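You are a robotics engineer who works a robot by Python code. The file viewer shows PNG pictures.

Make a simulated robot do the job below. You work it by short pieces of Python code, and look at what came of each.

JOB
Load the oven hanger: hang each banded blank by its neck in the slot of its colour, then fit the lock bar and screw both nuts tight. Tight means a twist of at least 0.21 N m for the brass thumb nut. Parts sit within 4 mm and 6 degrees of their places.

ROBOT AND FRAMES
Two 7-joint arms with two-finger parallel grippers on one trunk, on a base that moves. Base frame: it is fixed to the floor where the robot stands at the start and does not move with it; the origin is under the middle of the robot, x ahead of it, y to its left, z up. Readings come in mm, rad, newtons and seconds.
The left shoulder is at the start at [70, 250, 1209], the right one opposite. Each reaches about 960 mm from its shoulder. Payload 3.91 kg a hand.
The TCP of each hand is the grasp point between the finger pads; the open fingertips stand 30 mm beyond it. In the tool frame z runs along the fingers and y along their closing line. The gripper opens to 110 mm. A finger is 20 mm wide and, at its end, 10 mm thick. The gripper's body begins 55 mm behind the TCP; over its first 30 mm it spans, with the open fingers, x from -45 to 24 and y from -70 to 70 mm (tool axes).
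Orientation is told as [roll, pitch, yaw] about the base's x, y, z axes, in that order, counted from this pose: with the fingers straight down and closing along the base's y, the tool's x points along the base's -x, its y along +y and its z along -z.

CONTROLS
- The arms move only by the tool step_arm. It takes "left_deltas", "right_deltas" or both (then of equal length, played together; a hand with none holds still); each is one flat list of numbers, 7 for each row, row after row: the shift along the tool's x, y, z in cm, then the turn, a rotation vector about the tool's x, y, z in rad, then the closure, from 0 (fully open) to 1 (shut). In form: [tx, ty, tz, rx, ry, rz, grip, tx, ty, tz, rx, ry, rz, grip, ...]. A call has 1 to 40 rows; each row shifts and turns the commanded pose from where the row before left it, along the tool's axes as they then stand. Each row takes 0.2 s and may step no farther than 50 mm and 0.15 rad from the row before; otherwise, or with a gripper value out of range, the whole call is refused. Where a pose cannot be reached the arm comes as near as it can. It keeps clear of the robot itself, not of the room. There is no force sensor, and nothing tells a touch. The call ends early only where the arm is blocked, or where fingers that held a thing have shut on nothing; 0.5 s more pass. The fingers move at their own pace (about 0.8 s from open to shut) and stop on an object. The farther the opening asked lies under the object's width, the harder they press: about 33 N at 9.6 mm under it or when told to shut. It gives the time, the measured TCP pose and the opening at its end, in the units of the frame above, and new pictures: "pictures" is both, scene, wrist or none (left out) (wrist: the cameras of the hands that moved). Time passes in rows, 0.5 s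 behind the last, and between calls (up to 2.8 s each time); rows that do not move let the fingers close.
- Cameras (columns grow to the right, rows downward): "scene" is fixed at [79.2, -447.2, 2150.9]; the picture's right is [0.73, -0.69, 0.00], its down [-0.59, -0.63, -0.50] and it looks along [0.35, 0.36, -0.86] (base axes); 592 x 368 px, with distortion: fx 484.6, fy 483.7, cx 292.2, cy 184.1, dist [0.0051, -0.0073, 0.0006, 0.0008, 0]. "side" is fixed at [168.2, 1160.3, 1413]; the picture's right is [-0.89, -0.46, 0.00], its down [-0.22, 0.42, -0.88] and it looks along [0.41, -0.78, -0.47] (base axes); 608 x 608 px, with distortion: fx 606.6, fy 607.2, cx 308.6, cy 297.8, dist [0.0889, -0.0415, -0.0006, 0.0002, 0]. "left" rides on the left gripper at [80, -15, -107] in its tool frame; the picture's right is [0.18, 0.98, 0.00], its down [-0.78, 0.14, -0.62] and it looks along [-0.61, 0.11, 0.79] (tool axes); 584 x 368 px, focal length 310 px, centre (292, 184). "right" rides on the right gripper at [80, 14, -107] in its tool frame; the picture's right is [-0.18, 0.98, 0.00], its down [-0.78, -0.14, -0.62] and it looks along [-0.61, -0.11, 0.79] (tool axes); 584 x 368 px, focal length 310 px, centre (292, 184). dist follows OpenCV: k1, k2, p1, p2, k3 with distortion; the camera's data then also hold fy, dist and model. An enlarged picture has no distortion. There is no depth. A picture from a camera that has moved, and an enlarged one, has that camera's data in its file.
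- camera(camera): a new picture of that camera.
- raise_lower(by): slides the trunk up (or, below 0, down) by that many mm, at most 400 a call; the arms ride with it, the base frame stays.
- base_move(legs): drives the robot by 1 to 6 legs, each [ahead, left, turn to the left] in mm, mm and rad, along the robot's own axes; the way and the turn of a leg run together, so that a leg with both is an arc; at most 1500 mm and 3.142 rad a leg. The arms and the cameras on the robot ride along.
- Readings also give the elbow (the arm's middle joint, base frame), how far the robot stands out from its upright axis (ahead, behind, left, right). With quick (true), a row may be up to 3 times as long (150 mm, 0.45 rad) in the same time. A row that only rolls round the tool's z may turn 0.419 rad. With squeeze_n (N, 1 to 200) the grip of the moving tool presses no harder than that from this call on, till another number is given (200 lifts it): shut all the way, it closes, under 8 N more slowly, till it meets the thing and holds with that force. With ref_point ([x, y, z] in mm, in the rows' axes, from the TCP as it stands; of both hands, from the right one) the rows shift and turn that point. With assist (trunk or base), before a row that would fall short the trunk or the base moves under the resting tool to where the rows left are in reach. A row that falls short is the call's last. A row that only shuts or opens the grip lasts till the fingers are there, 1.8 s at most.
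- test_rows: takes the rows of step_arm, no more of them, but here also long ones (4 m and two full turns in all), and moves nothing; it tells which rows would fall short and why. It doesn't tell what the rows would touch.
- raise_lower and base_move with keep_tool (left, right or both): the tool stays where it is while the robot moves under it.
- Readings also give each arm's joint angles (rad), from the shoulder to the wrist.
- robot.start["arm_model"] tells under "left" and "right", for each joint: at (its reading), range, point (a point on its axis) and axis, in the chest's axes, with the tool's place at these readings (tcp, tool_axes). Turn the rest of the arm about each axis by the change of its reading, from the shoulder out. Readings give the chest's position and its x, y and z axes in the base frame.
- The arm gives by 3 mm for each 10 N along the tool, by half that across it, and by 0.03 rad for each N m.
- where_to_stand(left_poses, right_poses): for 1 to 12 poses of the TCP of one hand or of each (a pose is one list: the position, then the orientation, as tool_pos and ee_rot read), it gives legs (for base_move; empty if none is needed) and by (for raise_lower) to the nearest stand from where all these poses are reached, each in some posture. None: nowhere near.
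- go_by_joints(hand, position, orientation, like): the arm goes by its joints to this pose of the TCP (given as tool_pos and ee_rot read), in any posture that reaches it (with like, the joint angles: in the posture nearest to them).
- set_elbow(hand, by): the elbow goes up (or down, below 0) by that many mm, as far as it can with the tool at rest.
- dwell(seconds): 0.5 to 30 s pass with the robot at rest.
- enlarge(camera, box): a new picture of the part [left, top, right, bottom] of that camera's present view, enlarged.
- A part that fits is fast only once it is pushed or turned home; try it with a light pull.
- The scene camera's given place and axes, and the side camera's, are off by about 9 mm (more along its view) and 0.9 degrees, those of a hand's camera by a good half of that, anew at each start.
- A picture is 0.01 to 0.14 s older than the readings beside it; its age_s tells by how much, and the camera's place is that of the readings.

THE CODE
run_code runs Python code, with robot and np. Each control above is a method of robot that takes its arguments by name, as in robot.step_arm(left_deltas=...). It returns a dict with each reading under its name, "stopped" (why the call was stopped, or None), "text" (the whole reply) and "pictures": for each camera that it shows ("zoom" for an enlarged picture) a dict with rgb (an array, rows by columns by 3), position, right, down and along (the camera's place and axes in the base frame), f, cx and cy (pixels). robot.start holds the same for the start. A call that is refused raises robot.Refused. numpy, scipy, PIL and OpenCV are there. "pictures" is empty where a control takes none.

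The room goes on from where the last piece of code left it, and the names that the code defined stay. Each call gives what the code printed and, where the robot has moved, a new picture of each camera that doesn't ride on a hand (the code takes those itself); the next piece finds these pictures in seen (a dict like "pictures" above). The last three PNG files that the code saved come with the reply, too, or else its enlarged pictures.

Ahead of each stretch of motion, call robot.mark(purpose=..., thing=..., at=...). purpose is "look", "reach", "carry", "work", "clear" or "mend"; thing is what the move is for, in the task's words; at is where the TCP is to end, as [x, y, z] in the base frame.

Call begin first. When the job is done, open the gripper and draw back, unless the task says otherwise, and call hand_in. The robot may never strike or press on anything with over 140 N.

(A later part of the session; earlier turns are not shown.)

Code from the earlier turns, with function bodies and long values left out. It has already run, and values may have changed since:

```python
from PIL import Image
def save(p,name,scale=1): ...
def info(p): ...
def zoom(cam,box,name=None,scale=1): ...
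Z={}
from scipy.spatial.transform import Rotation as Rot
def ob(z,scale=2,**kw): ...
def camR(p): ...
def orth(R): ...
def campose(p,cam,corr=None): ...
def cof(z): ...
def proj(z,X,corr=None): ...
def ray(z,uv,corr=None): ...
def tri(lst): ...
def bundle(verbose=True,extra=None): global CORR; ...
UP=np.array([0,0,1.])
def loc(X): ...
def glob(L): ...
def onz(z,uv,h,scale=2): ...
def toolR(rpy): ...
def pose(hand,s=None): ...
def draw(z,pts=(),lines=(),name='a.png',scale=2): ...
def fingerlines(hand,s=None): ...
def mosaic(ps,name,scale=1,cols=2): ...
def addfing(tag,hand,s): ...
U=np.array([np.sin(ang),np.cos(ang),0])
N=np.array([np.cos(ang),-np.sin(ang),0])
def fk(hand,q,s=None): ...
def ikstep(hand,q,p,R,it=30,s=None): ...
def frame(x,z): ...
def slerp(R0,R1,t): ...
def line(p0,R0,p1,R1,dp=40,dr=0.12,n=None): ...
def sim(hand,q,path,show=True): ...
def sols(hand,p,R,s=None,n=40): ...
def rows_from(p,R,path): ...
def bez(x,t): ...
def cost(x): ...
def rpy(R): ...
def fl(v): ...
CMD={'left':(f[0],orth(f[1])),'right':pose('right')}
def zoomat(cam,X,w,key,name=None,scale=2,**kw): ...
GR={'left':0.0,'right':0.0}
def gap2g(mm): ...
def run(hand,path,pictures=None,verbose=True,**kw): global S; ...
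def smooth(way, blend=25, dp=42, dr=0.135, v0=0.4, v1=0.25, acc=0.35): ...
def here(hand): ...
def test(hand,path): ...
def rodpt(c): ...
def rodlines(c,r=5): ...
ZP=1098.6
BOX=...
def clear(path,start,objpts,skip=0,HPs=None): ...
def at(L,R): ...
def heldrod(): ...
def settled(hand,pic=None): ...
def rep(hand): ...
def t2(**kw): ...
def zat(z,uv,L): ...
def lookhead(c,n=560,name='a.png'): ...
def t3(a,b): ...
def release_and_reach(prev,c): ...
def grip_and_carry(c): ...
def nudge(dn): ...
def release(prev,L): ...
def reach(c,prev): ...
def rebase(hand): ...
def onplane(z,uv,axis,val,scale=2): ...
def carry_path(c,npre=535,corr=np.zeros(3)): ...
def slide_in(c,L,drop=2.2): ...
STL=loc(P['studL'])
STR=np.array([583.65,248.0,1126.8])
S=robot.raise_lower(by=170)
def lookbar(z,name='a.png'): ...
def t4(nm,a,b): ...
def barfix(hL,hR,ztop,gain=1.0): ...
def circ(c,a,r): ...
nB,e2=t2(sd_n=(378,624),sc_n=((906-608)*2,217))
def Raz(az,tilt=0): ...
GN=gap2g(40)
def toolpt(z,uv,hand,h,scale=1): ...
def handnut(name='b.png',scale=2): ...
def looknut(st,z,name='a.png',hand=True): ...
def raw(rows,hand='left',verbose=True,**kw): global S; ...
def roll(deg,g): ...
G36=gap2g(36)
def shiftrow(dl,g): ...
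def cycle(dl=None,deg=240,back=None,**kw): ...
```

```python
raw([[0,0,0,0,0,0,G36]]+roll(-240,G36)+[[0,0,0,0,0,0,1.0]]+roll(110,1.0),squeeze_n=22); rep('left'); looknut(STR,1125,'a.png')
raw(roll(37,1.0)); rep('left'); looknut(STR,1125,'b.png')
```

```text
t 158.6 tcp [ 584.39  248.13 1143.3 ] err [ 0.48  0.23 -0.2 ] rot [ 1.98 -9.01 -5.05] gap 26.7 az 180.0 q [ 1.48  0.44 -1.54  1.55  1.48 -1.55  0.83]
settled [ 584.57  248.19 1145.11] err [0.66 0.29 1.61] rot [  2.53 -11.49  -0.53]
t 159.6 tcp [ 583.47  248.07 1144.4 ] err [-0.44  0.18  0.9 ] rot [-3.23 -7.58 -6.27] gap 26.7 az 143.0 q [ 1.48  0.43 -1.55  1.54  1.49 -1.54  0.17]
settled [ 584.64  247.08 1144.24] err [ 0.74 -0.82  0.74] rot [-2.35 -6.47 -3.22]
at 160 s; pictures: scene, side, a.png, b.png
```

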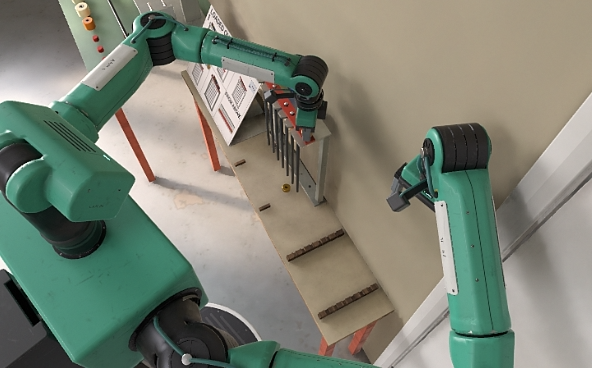

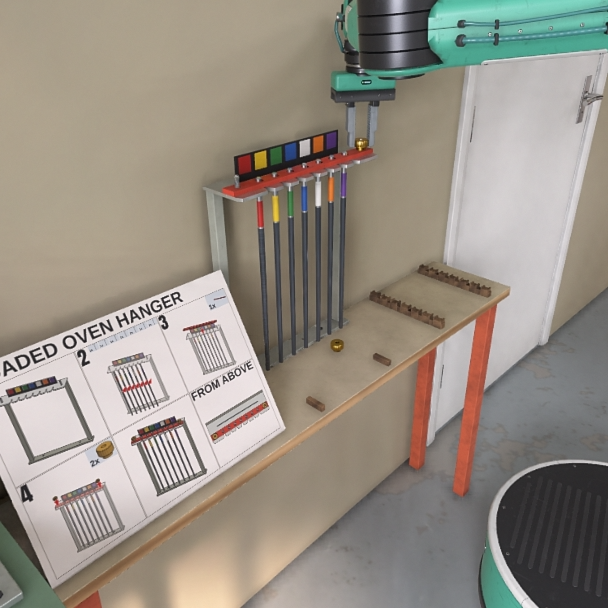

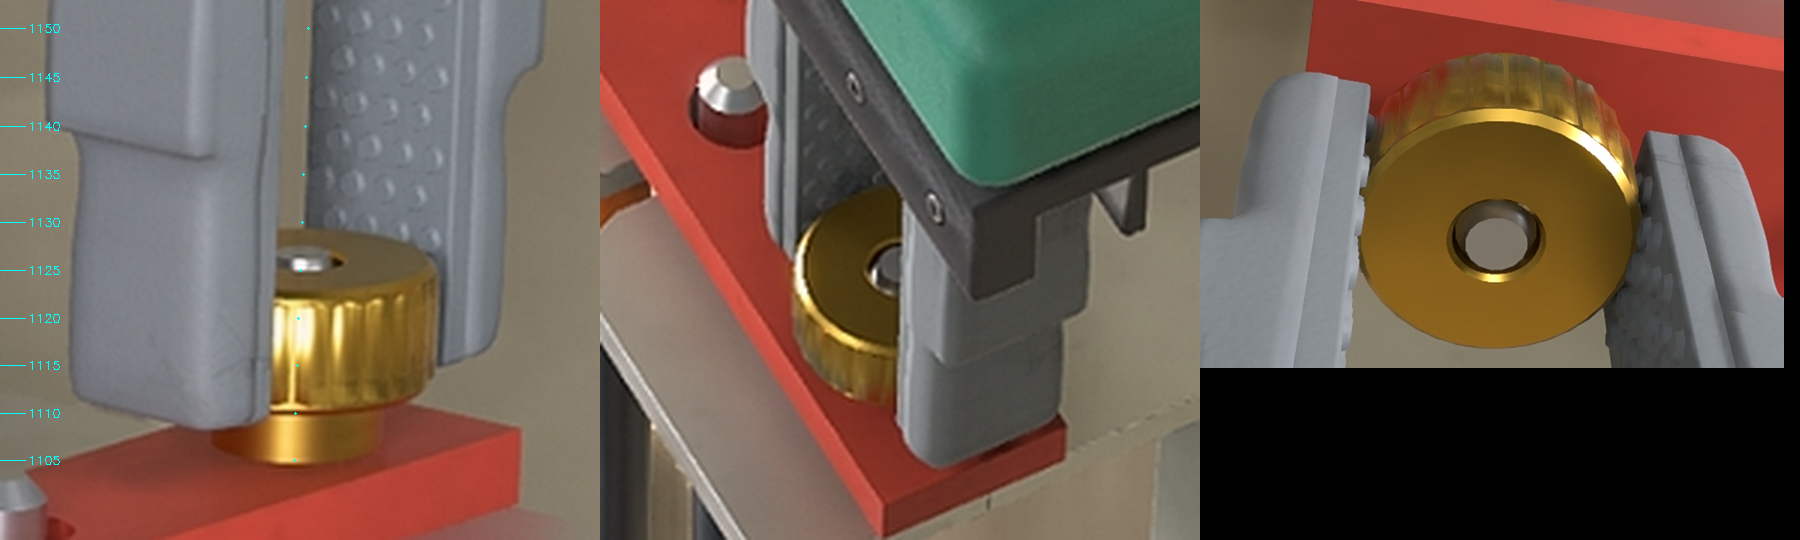

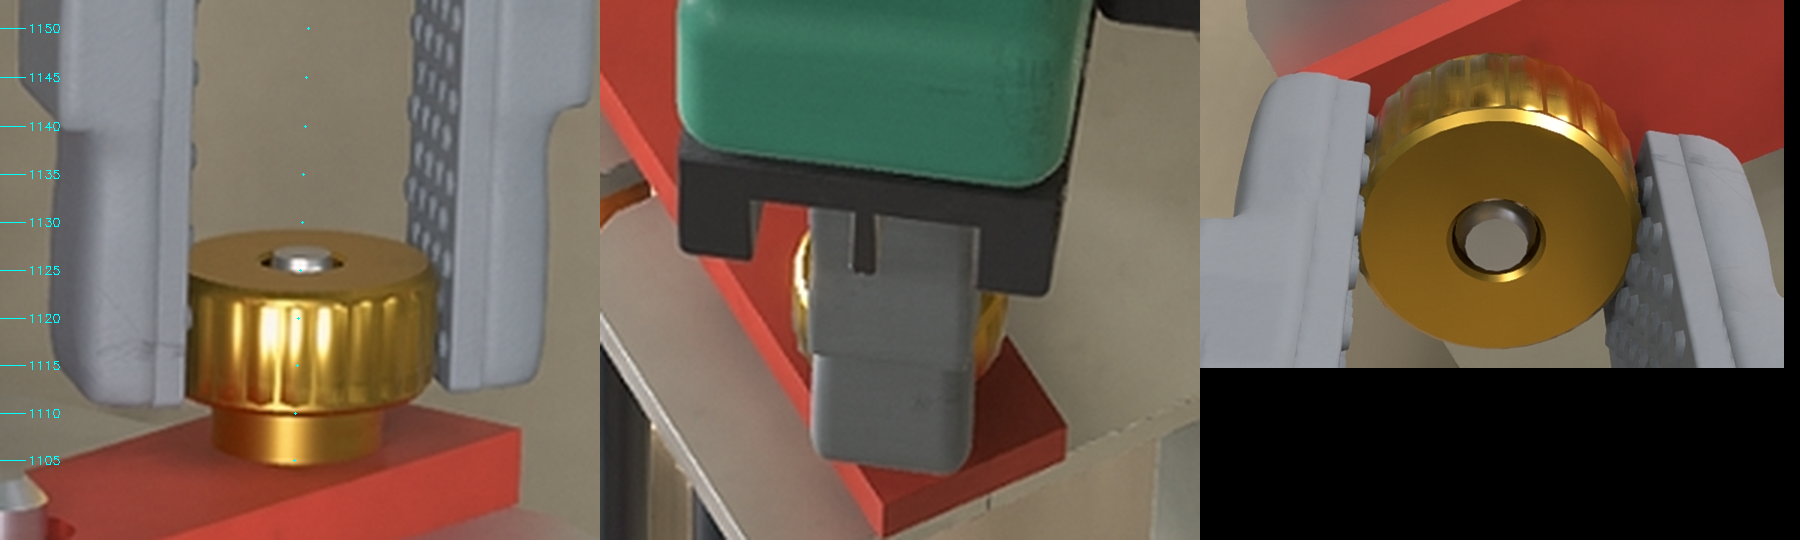

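```python
KN=[]
def knurl(st,name='c.png',n=4):
    X=glob([st[0],st[1],1118]); zoomat('side',X,100,'sd_k'); uv=proj('sd_k',X); x0,y0=int(uv[0])-65,int(uv[1])-45
    a=Image.fromarray(Z['sd_k']['rgb']).crop((x0,y0,x0+130,y0+100)).resize((520,400),Image.LANCZOS)
    handnut(None); b=Image.fromarray(Z['l_nut']['rgb']).crop((120,0,480,277)).resize((520,400),Image.LANCZOS)
    KN.append((a,b)); k=KN[-n:]; mosaic([x[0] for x in k]+[x[1] for x in k],name,cols=len(k),scale=0.85)
knurl(STR); raw(roll(25,1.0)); rep('left'); knurl(STR)
```

```text
t 160.5 tcp [ 583.57  245.92 1144.4 ] err [-0.34 -1.98  0.9 ] rot [-4.26 -5.03 -9.94] gap 26.7 az 118.0 q [ 1.48  0.43 -1.55  1.54  1.49 -1.54 -0.27]
settled [ 584.34  246.22 1143.96] err [ 0.43 -1.68  0.46] rot [-2.9  -2.86 -7.37]
at 161 s; pictures: scene, side, c.png
```

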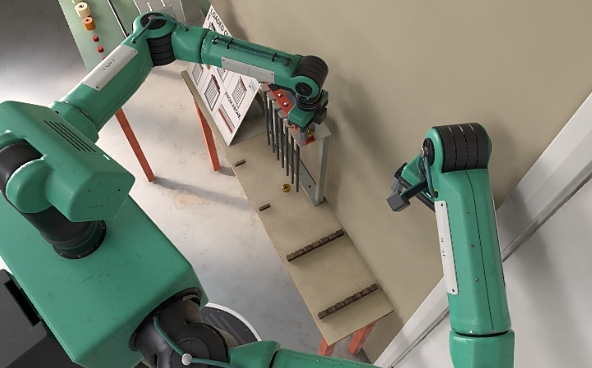

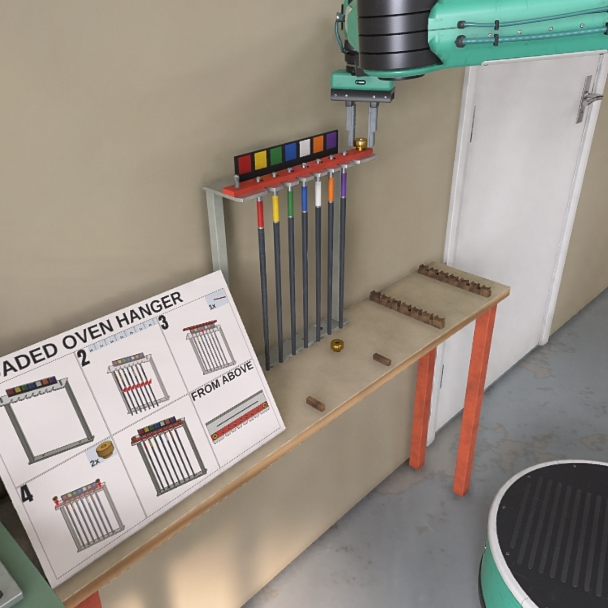

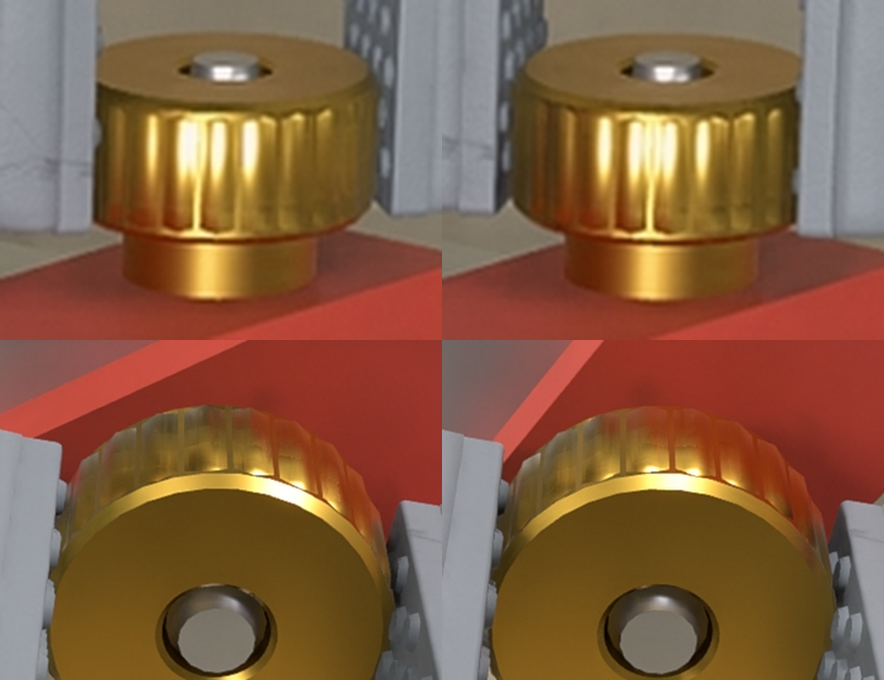

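```python
raw(roll(22,1.0)); rep('left'); knurl(STR)
```

```text
t 161.3 tcp [ 583.13  246.73 1143.2 ] err [-0.78 -1.17 -0.3 ] rot [-3.39 -0.53 -6.98] gap 26.7 az 96.0 q [ 1.49  0.43 -1.56  1.54  1.5  -1.53 -0.65]
settled [ 583.01  245.68 1143.73] err [-0.9  -2.22  0.23] rot [-3.99 -1.97 -3.41]
at 161 s; pictures: scene, side, c.png
```

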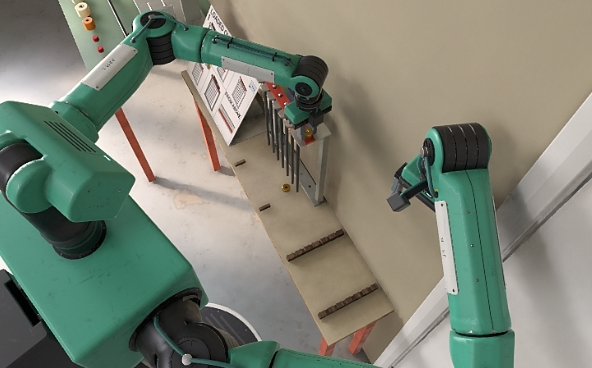

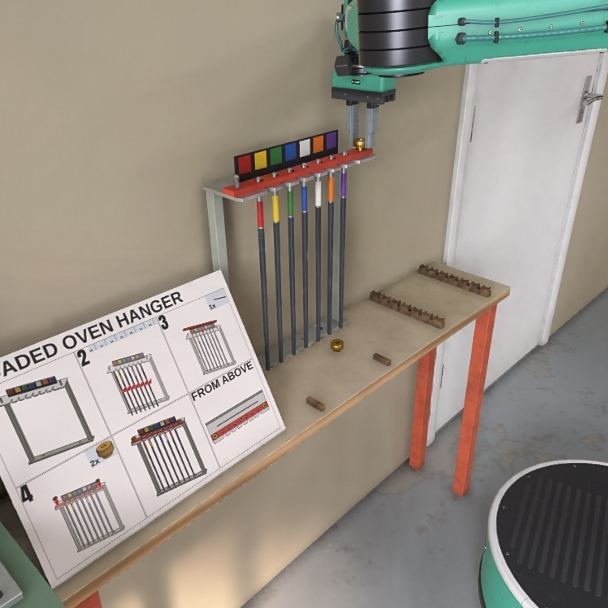

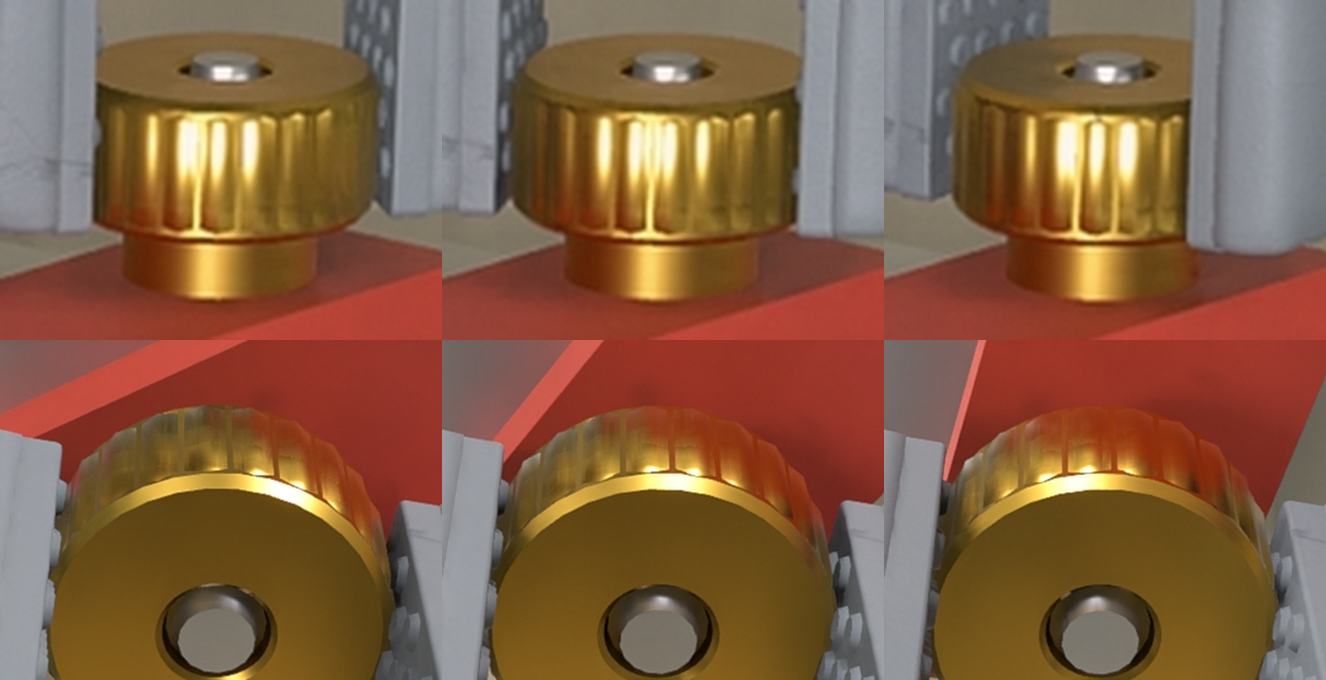

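```python
raw(roll(46,1.0)); rep('left'); knurl(STR)
```

```text
t 162.3 tcp [ 582.17  246.45 1144.3 ] err [-1.74 -1.45  0.8 ] rot [-2.07  2.04 -9.13] gap 26.7 az 50.0 q [ 1.5   0.43 -1.57  1.54  1.51 -1.53 -1.45]
settled [ 581.88  246.55 1144.26] err [-2.02 -1.35  0.76] rot [-0.59  2.67 -6.19]
at 162 s; pictures: scene, side, c.png
```

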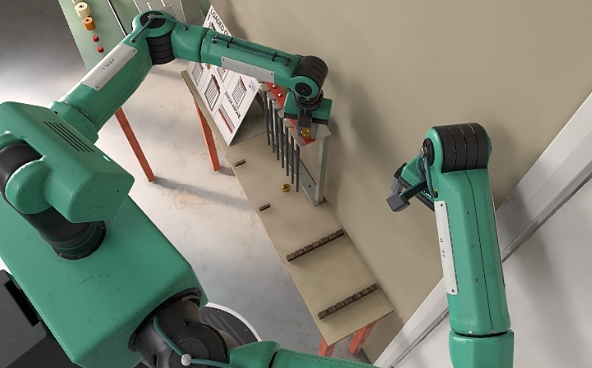

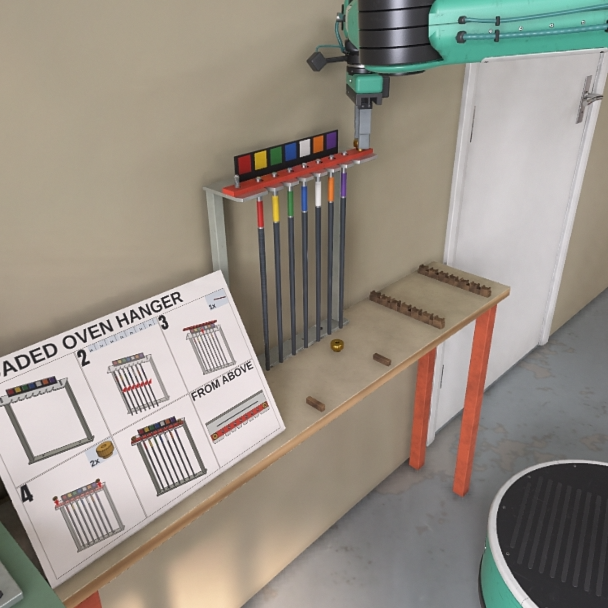

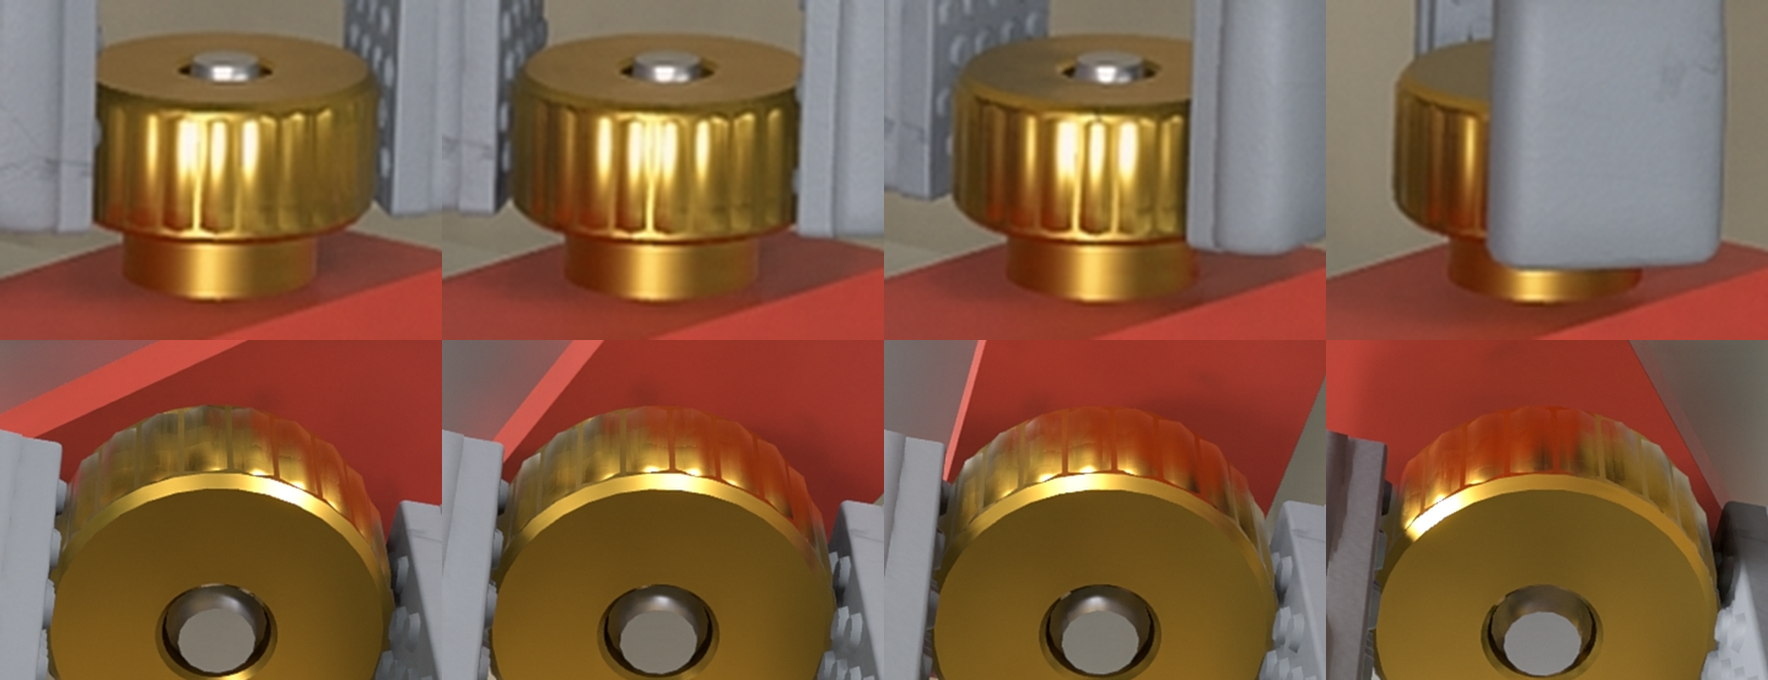

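```python
raw([[0,0,0,0,0,0,G36]]+roll(-160,G36)+[[0,0,0,0,0,0,1.0]]); rep('left'); knurl(STR)
raw(roll(52,1.0)); rep('left'); knurl(STR,n=3)
```

```text
t 165.8 tcp [ 583.79  247.33 1144.2 ] err [-0.12 -0.57  0.7 ] rot [-0.23 -4.13  0.36] gap 26.8 az 210.0 q [ 1.46  0.43 -1.53  1.54  1.47 -1.56  1.35]
settled [ 583.82  248.81 1143.3 ] err [-0.08  0.91 -0.2 ] rot [-0.08 -4.21  3.62]
t 167.0 tcp [ 581.63  248.69 1144.8 ] err [-2.28  0.79  1.3 ] rot [ 0.89 -1.4  -0.08] gap 26.8 az 158.0 q [ 1.47  0.43 -1.54  1.54  1.48 -1.55  0.44]
settled [ 582.87  248.58 1144.13] err [-1.03  0.68  0.63] rot [0.83 0.89 2.32]
at 167 s; pictures: scene, side, c.png
```

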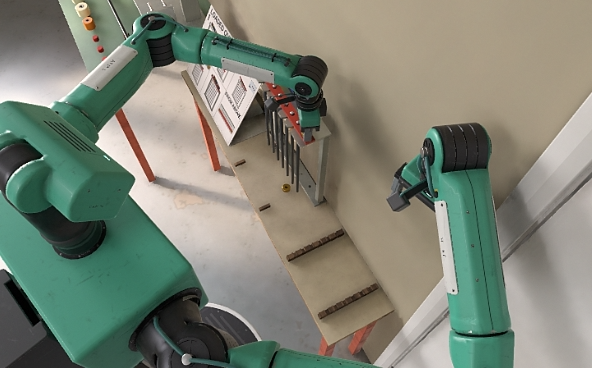

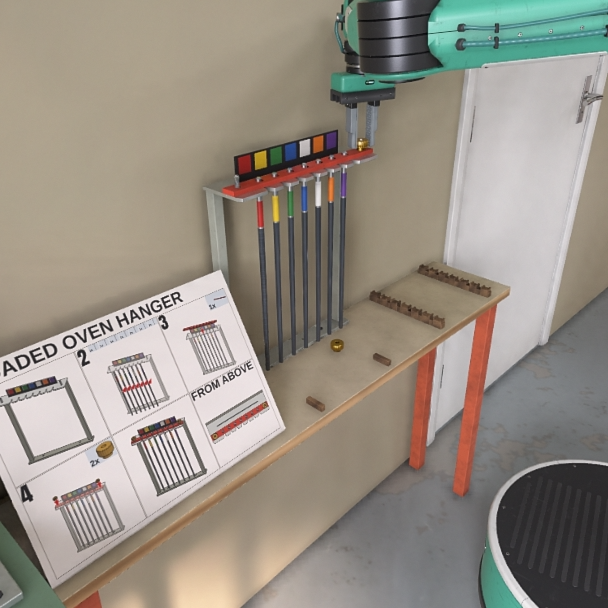

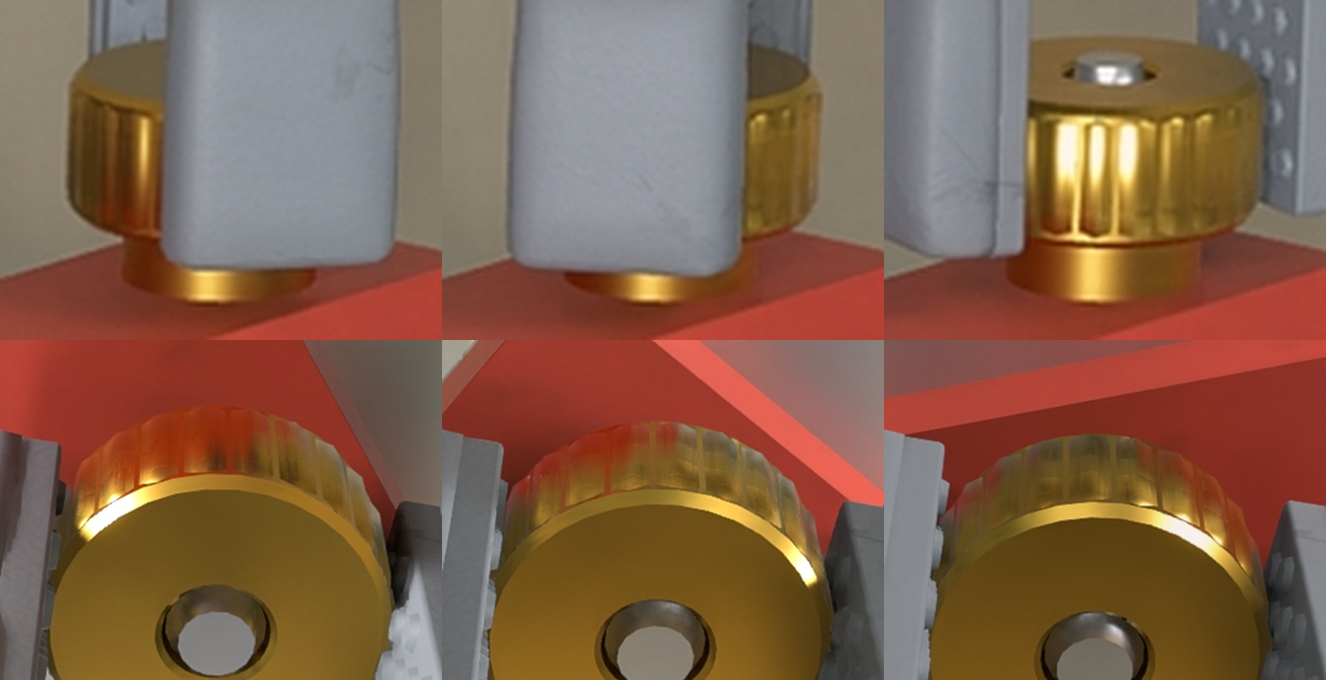

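```python
raw([[0,0,0,0,0,0,1.0]]*2+[[0,0,0,0,0,np.radians(22.5)/3,1.0]]*3,squeeze_n=200); rep('left'); knurl(STR,n=2)
```

```text
t 168.3 tcp [ 581.86  248.96 1144.8 ] err [-2.04  1.07  1.3 ] rot [0.53 1.65 3.63] gap 27.0 az 135.5 q [ 1.49  0.43 -1.56  1.54  1.5  -1.54  0.05]
settled [ 581.45  248.62 1144.43] err [-2.46  0.72  0.93] rot [2.45 2.7  6.92]
at 168 s; pictures: scene, side, c.png
```

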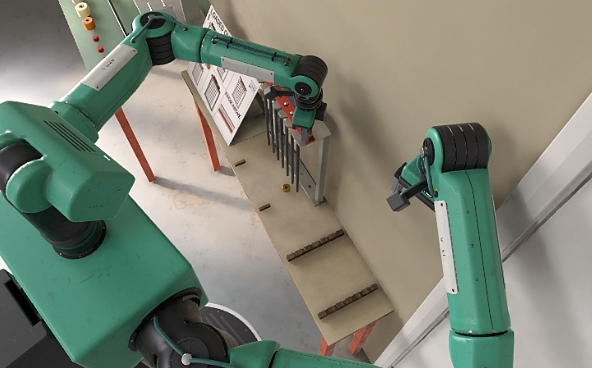

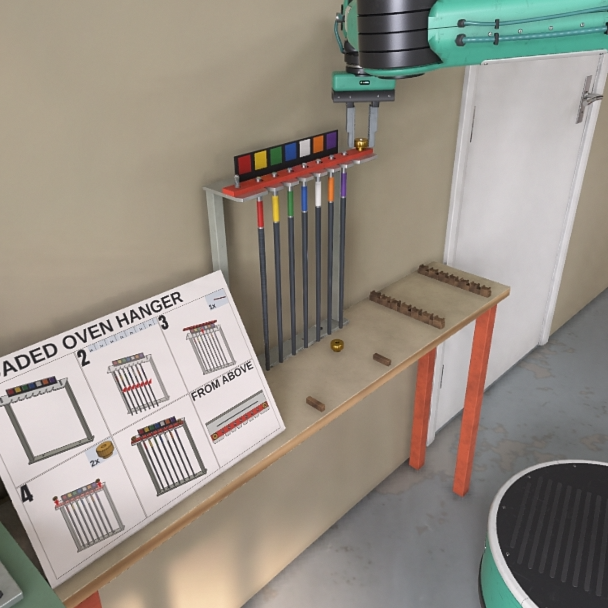

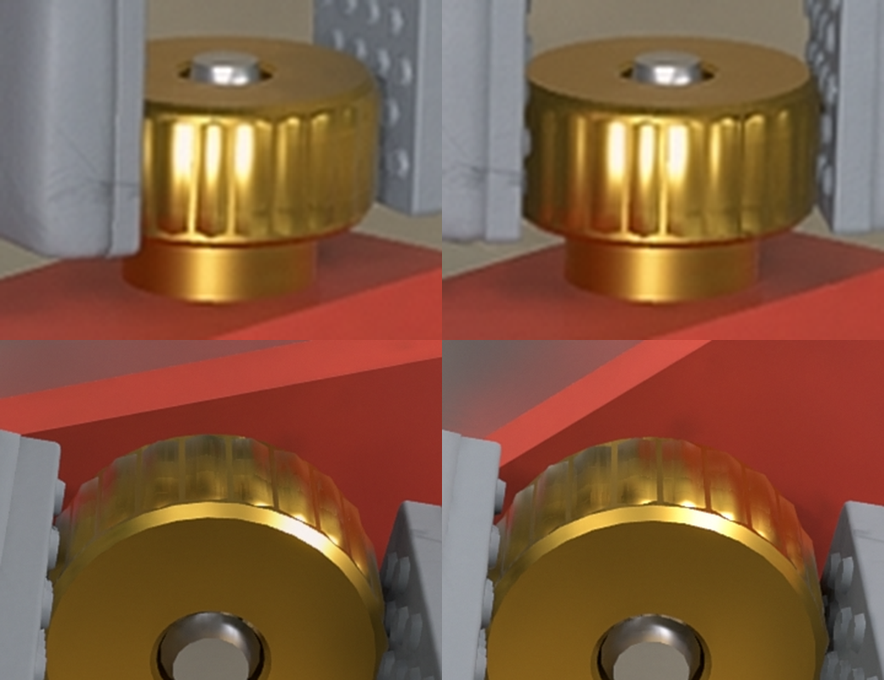

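```python
raw([[0,0,0,0,0,np.radians(11)/2,1.0]]*2); rep('left'); knurl(STR,n=3)
```

```text
t 169.1 tcp [ 581.27  248.48 1143.9 ] err [-2.63  0.58  0.4 ] rot [0.81 1.25 3.61] gap 26.9 az 124.5 q [ 1.49  0.44 -1.56  1.54  1.5  -1.54 -0.14]
settled [ 583.02  249.52 1143.55] err [-0.88  1.62  0.05] rot [ 1.02 -0.47  6.34]
at 169 s; pictures: scene, side, c.png
```

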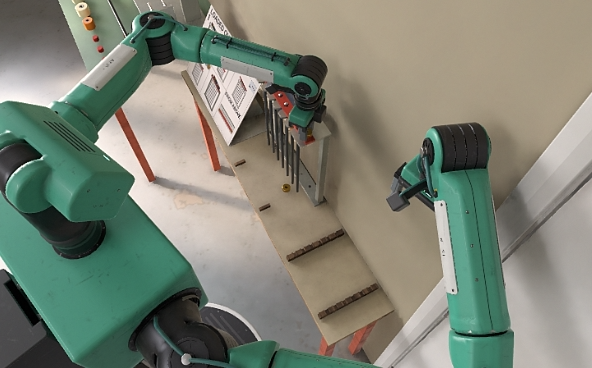

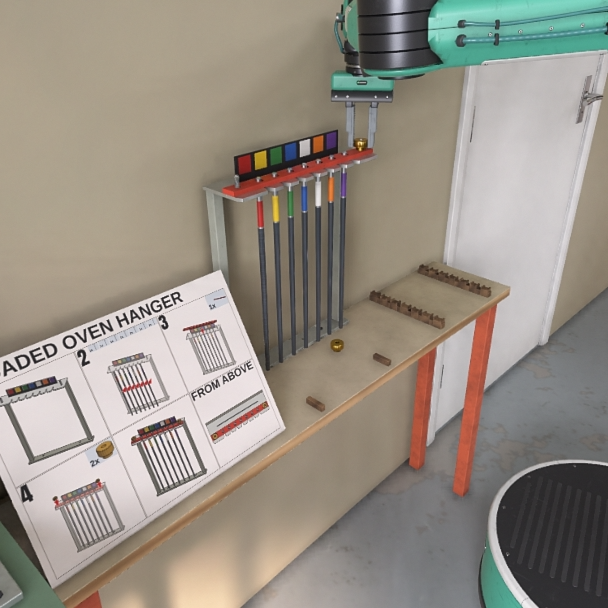

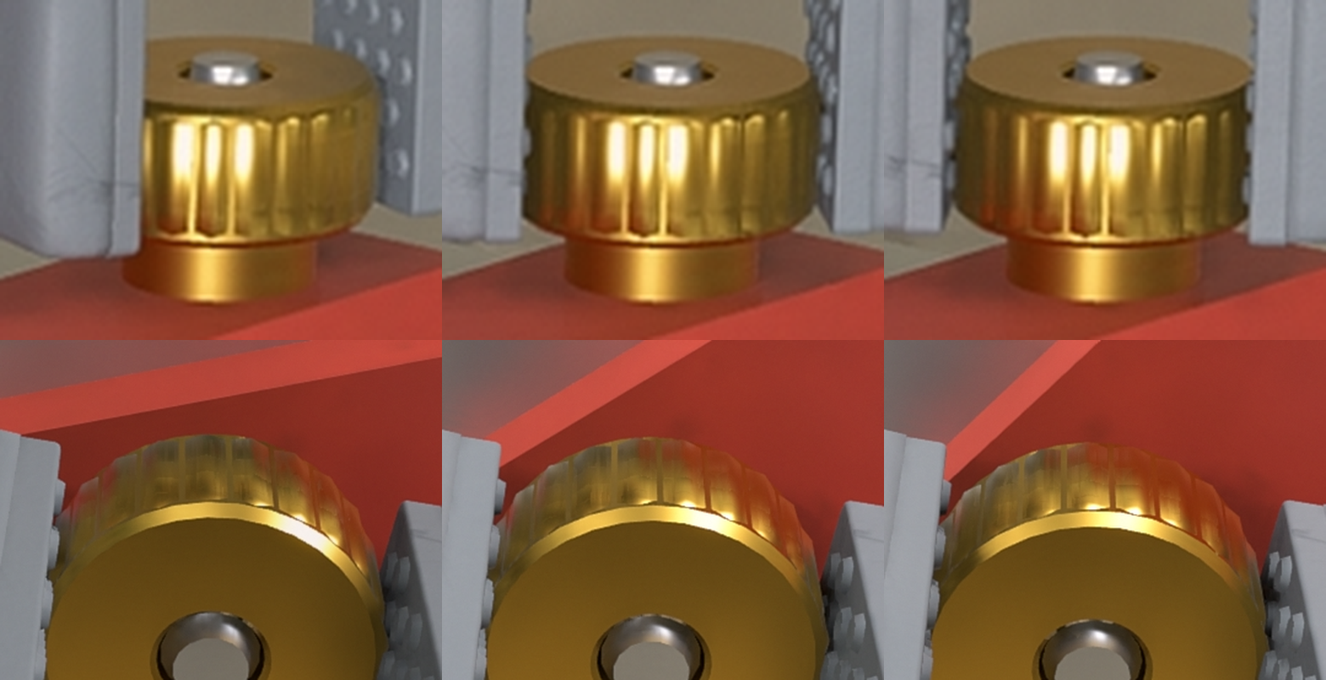

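```python
p,R,g=here('left'); robot.mark(purpose='clear',thing='first brass thumb nut',at=fl(p+35*UP))
raw([[0,0,0,0,0,0,G36]]); rep('left')
zoomat('side',glob([540,295,710]),100,'sd_n');zoomat('scene',glob([540,295,710]),90,'sc_n')
for k in('sd_n','sc_n'): print(proj(k,glob(nB)))
mosaic([Z['sd_n'],Z['sc_n']],'c.png')
Rt=Raz(180,25); print(loc(Rt[:,2]))
pn=glob([nB[0],nB[1],712.3])-23*Rt[:,2]
BOX['studR']=([569,234,ZP],[598,262,1127])
up=[(p+8*UP,R,G36),(p+24*UP,R,G36)]
path=smooth([up[-1],(glob([565,250,1190]),Raz(130),G36),(glob([468,275,1165]),Raz(150,3),GN),(glob([470,325,880]),Raz(175,20),GN),(pn-65*Rt[:,2],Rt,GN,32),(pn-26*Rt[:,2],Rt,GN,20)],blend=20)
cl=clear(path+[(pn,Rt,GN)],up[-1],None); print(len(path),cl); print(test('left',up+path+[(pn,Rt,GN)]))
```

```text
t 169.7 tcp [ 582.6   248.55 1144.1 ] err [-1.3   0.65  0.6 ] rot [ 2.77  0.16 -8.39] gap 35.8 az 124.5 q [ 1.49  0.43 -1.56  1.54  1.5  -1.54 -0.15]
settled [ 583.8   249.62 1143.5 ] err [-0.11  1.72 -0.  ] rot [ 2.76  2.3  -3.33]
[189.77 312.44]
[298.33 108.01]
[ 0.42 -0.   -0.91]
18 {('hand', 'table'): (3.1, 18), ('hand', 'wall'): (26.4, 0), ('hand', 'plate'): (42.8, 0), ('hand', 'postR'): (43.9, 0), ('hand', 'board'): (15.3, 0), ('hand', 'nutB'): (1.0, 18), ('hand', 'hung'): (11.8, 18), ('hand', 'studR'): (14.4, 0), ('hand', 'bar'): (28.4, 0)}
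every row is in reach
at 170 s; pictures: scene, side, c.png
```

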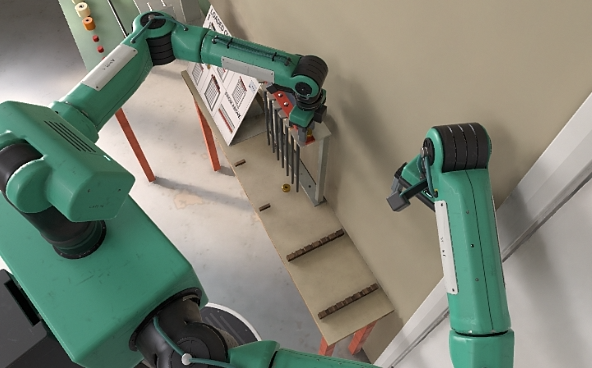

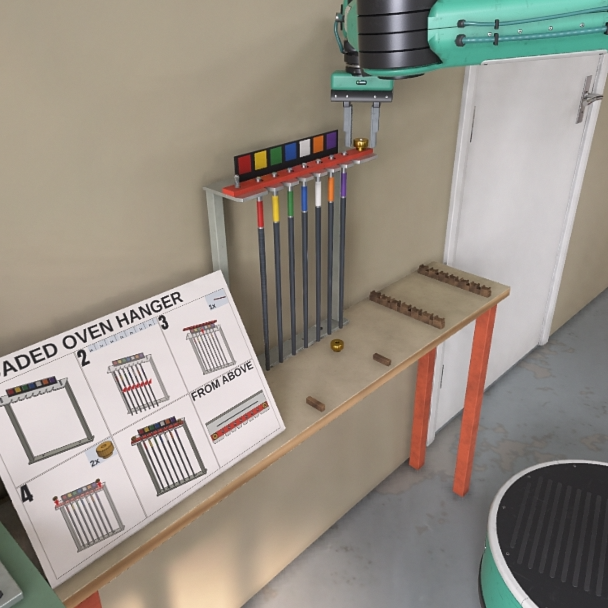

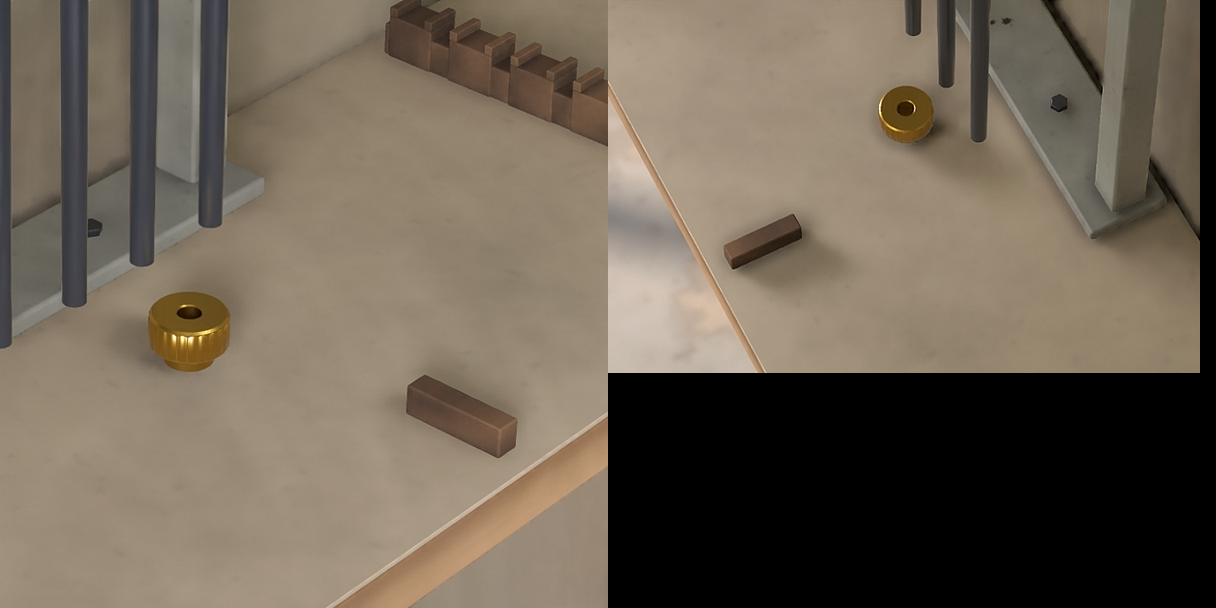

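```python
robot.mark(purpose='reach',thing='second brass thumb nut',at=fl(pn))
run('left',up+path); p,R=rep('left')
Z['l_b']=robot.camera(camera='left')['pictures']['left']; draw('l_b',pts=[glob(nB)],lines=fingerlines('left'),name='b.png',scale=1)
zoomat('side',pn+20*UP,130,'sd_n','a.png',scale=1,lines=fingerlines('left'));
```

```text
t 174.3 rows 20 tcp [538.96 334.13 757.4 ] err [-1.09  1.27  0.69] rot mrad [ 1.81 -1.67 -3.2 ] gap 38.8 q [ 0.85  0.52 -1.66  1.27  0.6  -0.68  0.95] elb [ 201.  507. 1141.]
settled [538.8  335.33 756.79] err [-1.25  2.48  0.08] rot [-0.98  0.26 -1.77]
at 174 s; pictures: scene, side, b.png, a.png
```

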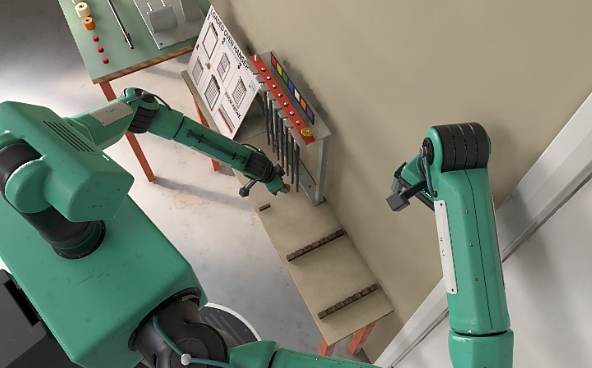

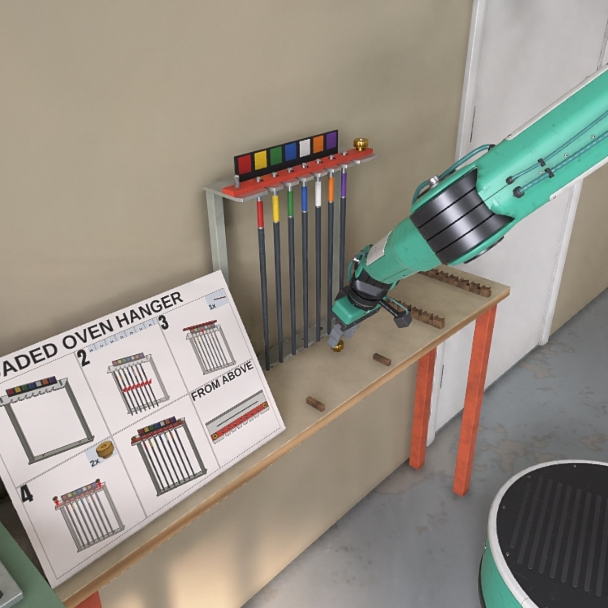

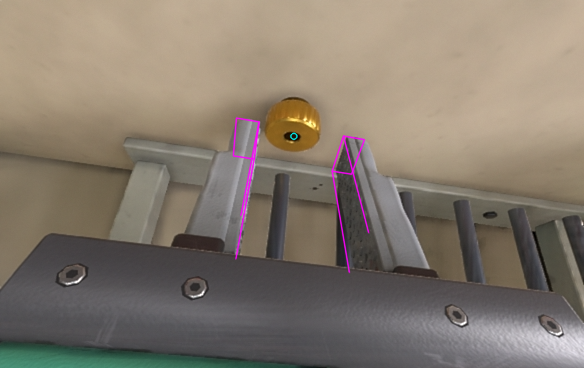

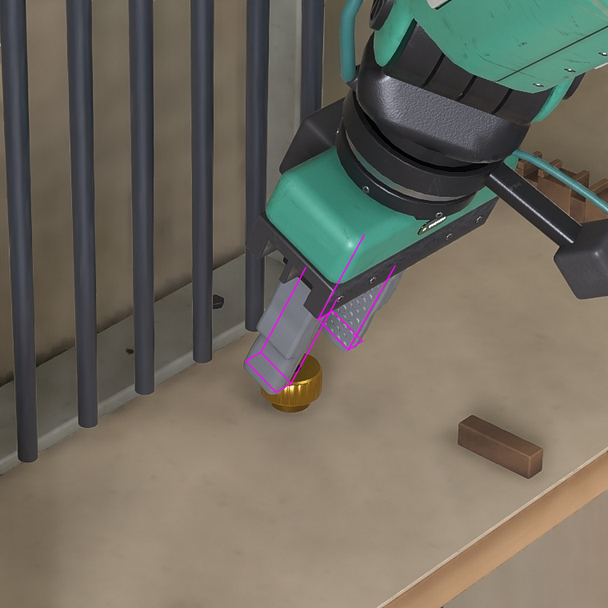

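```python
pn2=pn+glob([0.8,-1.3,0])
run('left',smooth([here('left'),(pn2,Rt,GN,14)])+[(pn2,Rt,GN),(pn2,Rt,1.0)]); p,R=rep('left')
handnut('b.png',1)
zoomat('side',pn+20*UP,130,'sd_n','a.png',scale=1);
print(R.T@(glob(nB)-p))
```

```text
t 175.9 rows 6 tcp [551.88 331.91 732.  ] err [ 0.04  0.35 -1.15] rot mrad [ 3.63  0.32 -3.36] gap 27.2 q [ 0.83  0.46 -1.66  1.15  0.63 -0.63  0.91] elb [ 212.  486. 1127.]
settled [550.76 333.96 733.13] err [-1.07  2.41 -0.02] rot [-0.2   0.02 -2.34]
[-2.38 -1.08 18.55]
at 176 s; pictures: scene, side, b.png, a.png
```

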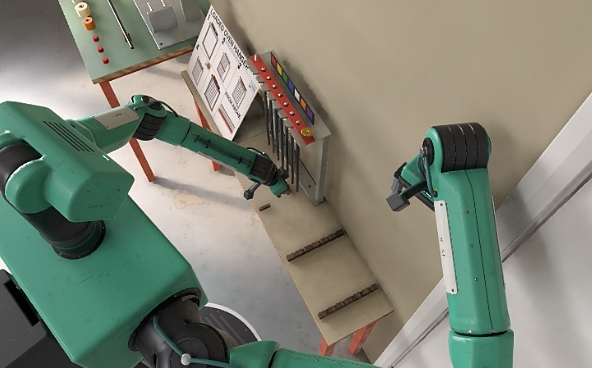

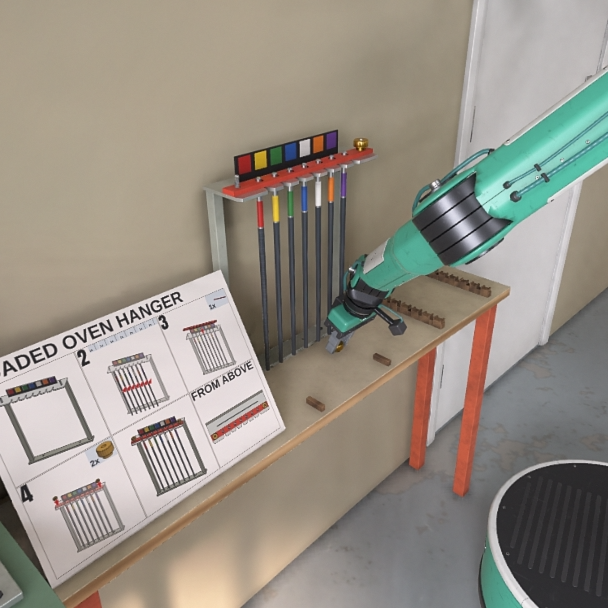

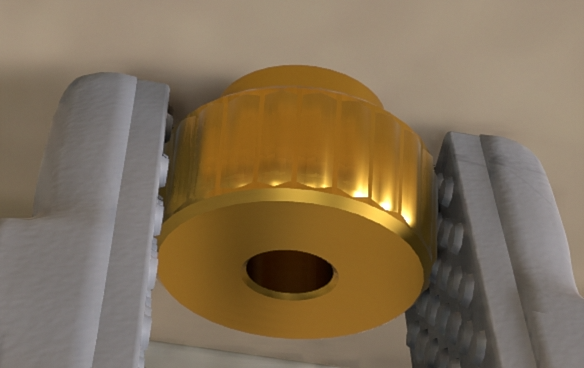

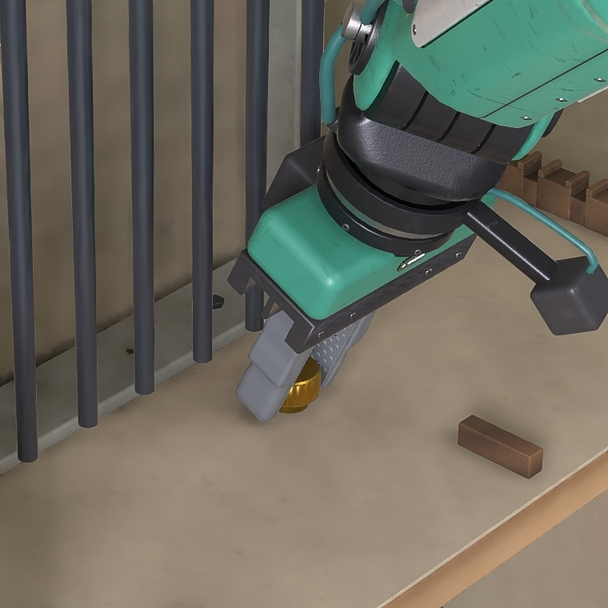

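```python
NT=np.array([-1.8,-0.3,18.3]); del BOX['nutB']
NUTP=np.array([NT+Rt.T@glob([14*np.cos(a),14*np.sin(a),z]) for a in np.arange(0,6.28,.5) for z in(0,-19)]+[NT+Rt.T@glob([0,0,-19])])
def nutat(L,R): return glob(L)-R@NT
Re=Raz(270,25)
way=[here('left')]+[(nutat(L,Raz(a,25)),Raz(a,25),1,v) for L,a,v in[([540,333,760],180,30),([505,380,870],195,42),([495,510,1110],240,42),([535,550,1180],260,42),([STL[0],STL[1],1172],270,25),([STL[0],STL[1],1151],270,12)]]
path=[(p,R,1.0) for p,R,g in smooth(way,blend=18)]
cl=clear(path+[(nutat([STL[0],STL[1],1130],Re),Re,1)],here('left'),NUTP,skip=1); print(len(path),cl)
t=test('left',path+[(glob([STL[0],STL[1],1146]),Raz(a),1) for a in(290,210,130,50)]); print(t); assert t.startswith('every')
assert all(v[0]>4 for k,v in cl.items() if k[1] not in('studL','bar'))
robot.mark(purpose='carry',thing='second brass thumb nut',at=fl(nutat([STL[0],STL[1],1130],Re)))
run('left',path); p,R=rep('left'); print(loc(p+R@NT))
looknut(STL,1133,hand=False); Z['l_s']=zoom('left',[235,75,385,170]); draw('l_s',lines=[[glob([STL[0],STL[1],z]) for z in(1106.5,1155)]],name='b.png',scale=2)
```

```text
19 {('obj', 'table'): (17.1, 1), ('obj', 'plate'): (12.4, 19), ('obj', 'postL'): (28.2, 19), ('obj', 'board'): (29.1, 16), ('obj', 'hung'): (11.4, 1), ('obj', 'studL'): (0.0, 19), ('obj', 'bar'): (0.0, 19), ('hand', 'table'): (20.5, 1), ('hand', 'wall'): (28.3, 19), ('hand', 'plate'): (15.8, 19), ('hand', 'postL'): (17.4, 19), ('hand', 'board'): (13.6, 19), ('hand', 'hung'): (13.0, 1), ('hand', 'studL'): (9.8, 19), ('hand', 'bar'): (1.4, 19)}
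every row is in reach
t 180.5 rows 19 tcp [ 582.38  550.45 1166.4 ] err [-0.34  1.06 -0.42] rot mrad [ 0.67 -0.91 -5.27] gap 27.2 q [ 1.32  0.71 -1.26  1.4   0.94 -1.81  1.85] elb [ 226.  580. 1305.]
settled [ 582.53  550.58 1166.02] err [-0.19  1.2  -0.8 ] rot [ 0.16 -2.01 -1.93]
[ 582.88  559.94 1150.2 ]
at 181 s; pictures: scene, side, a.png, b.png
```

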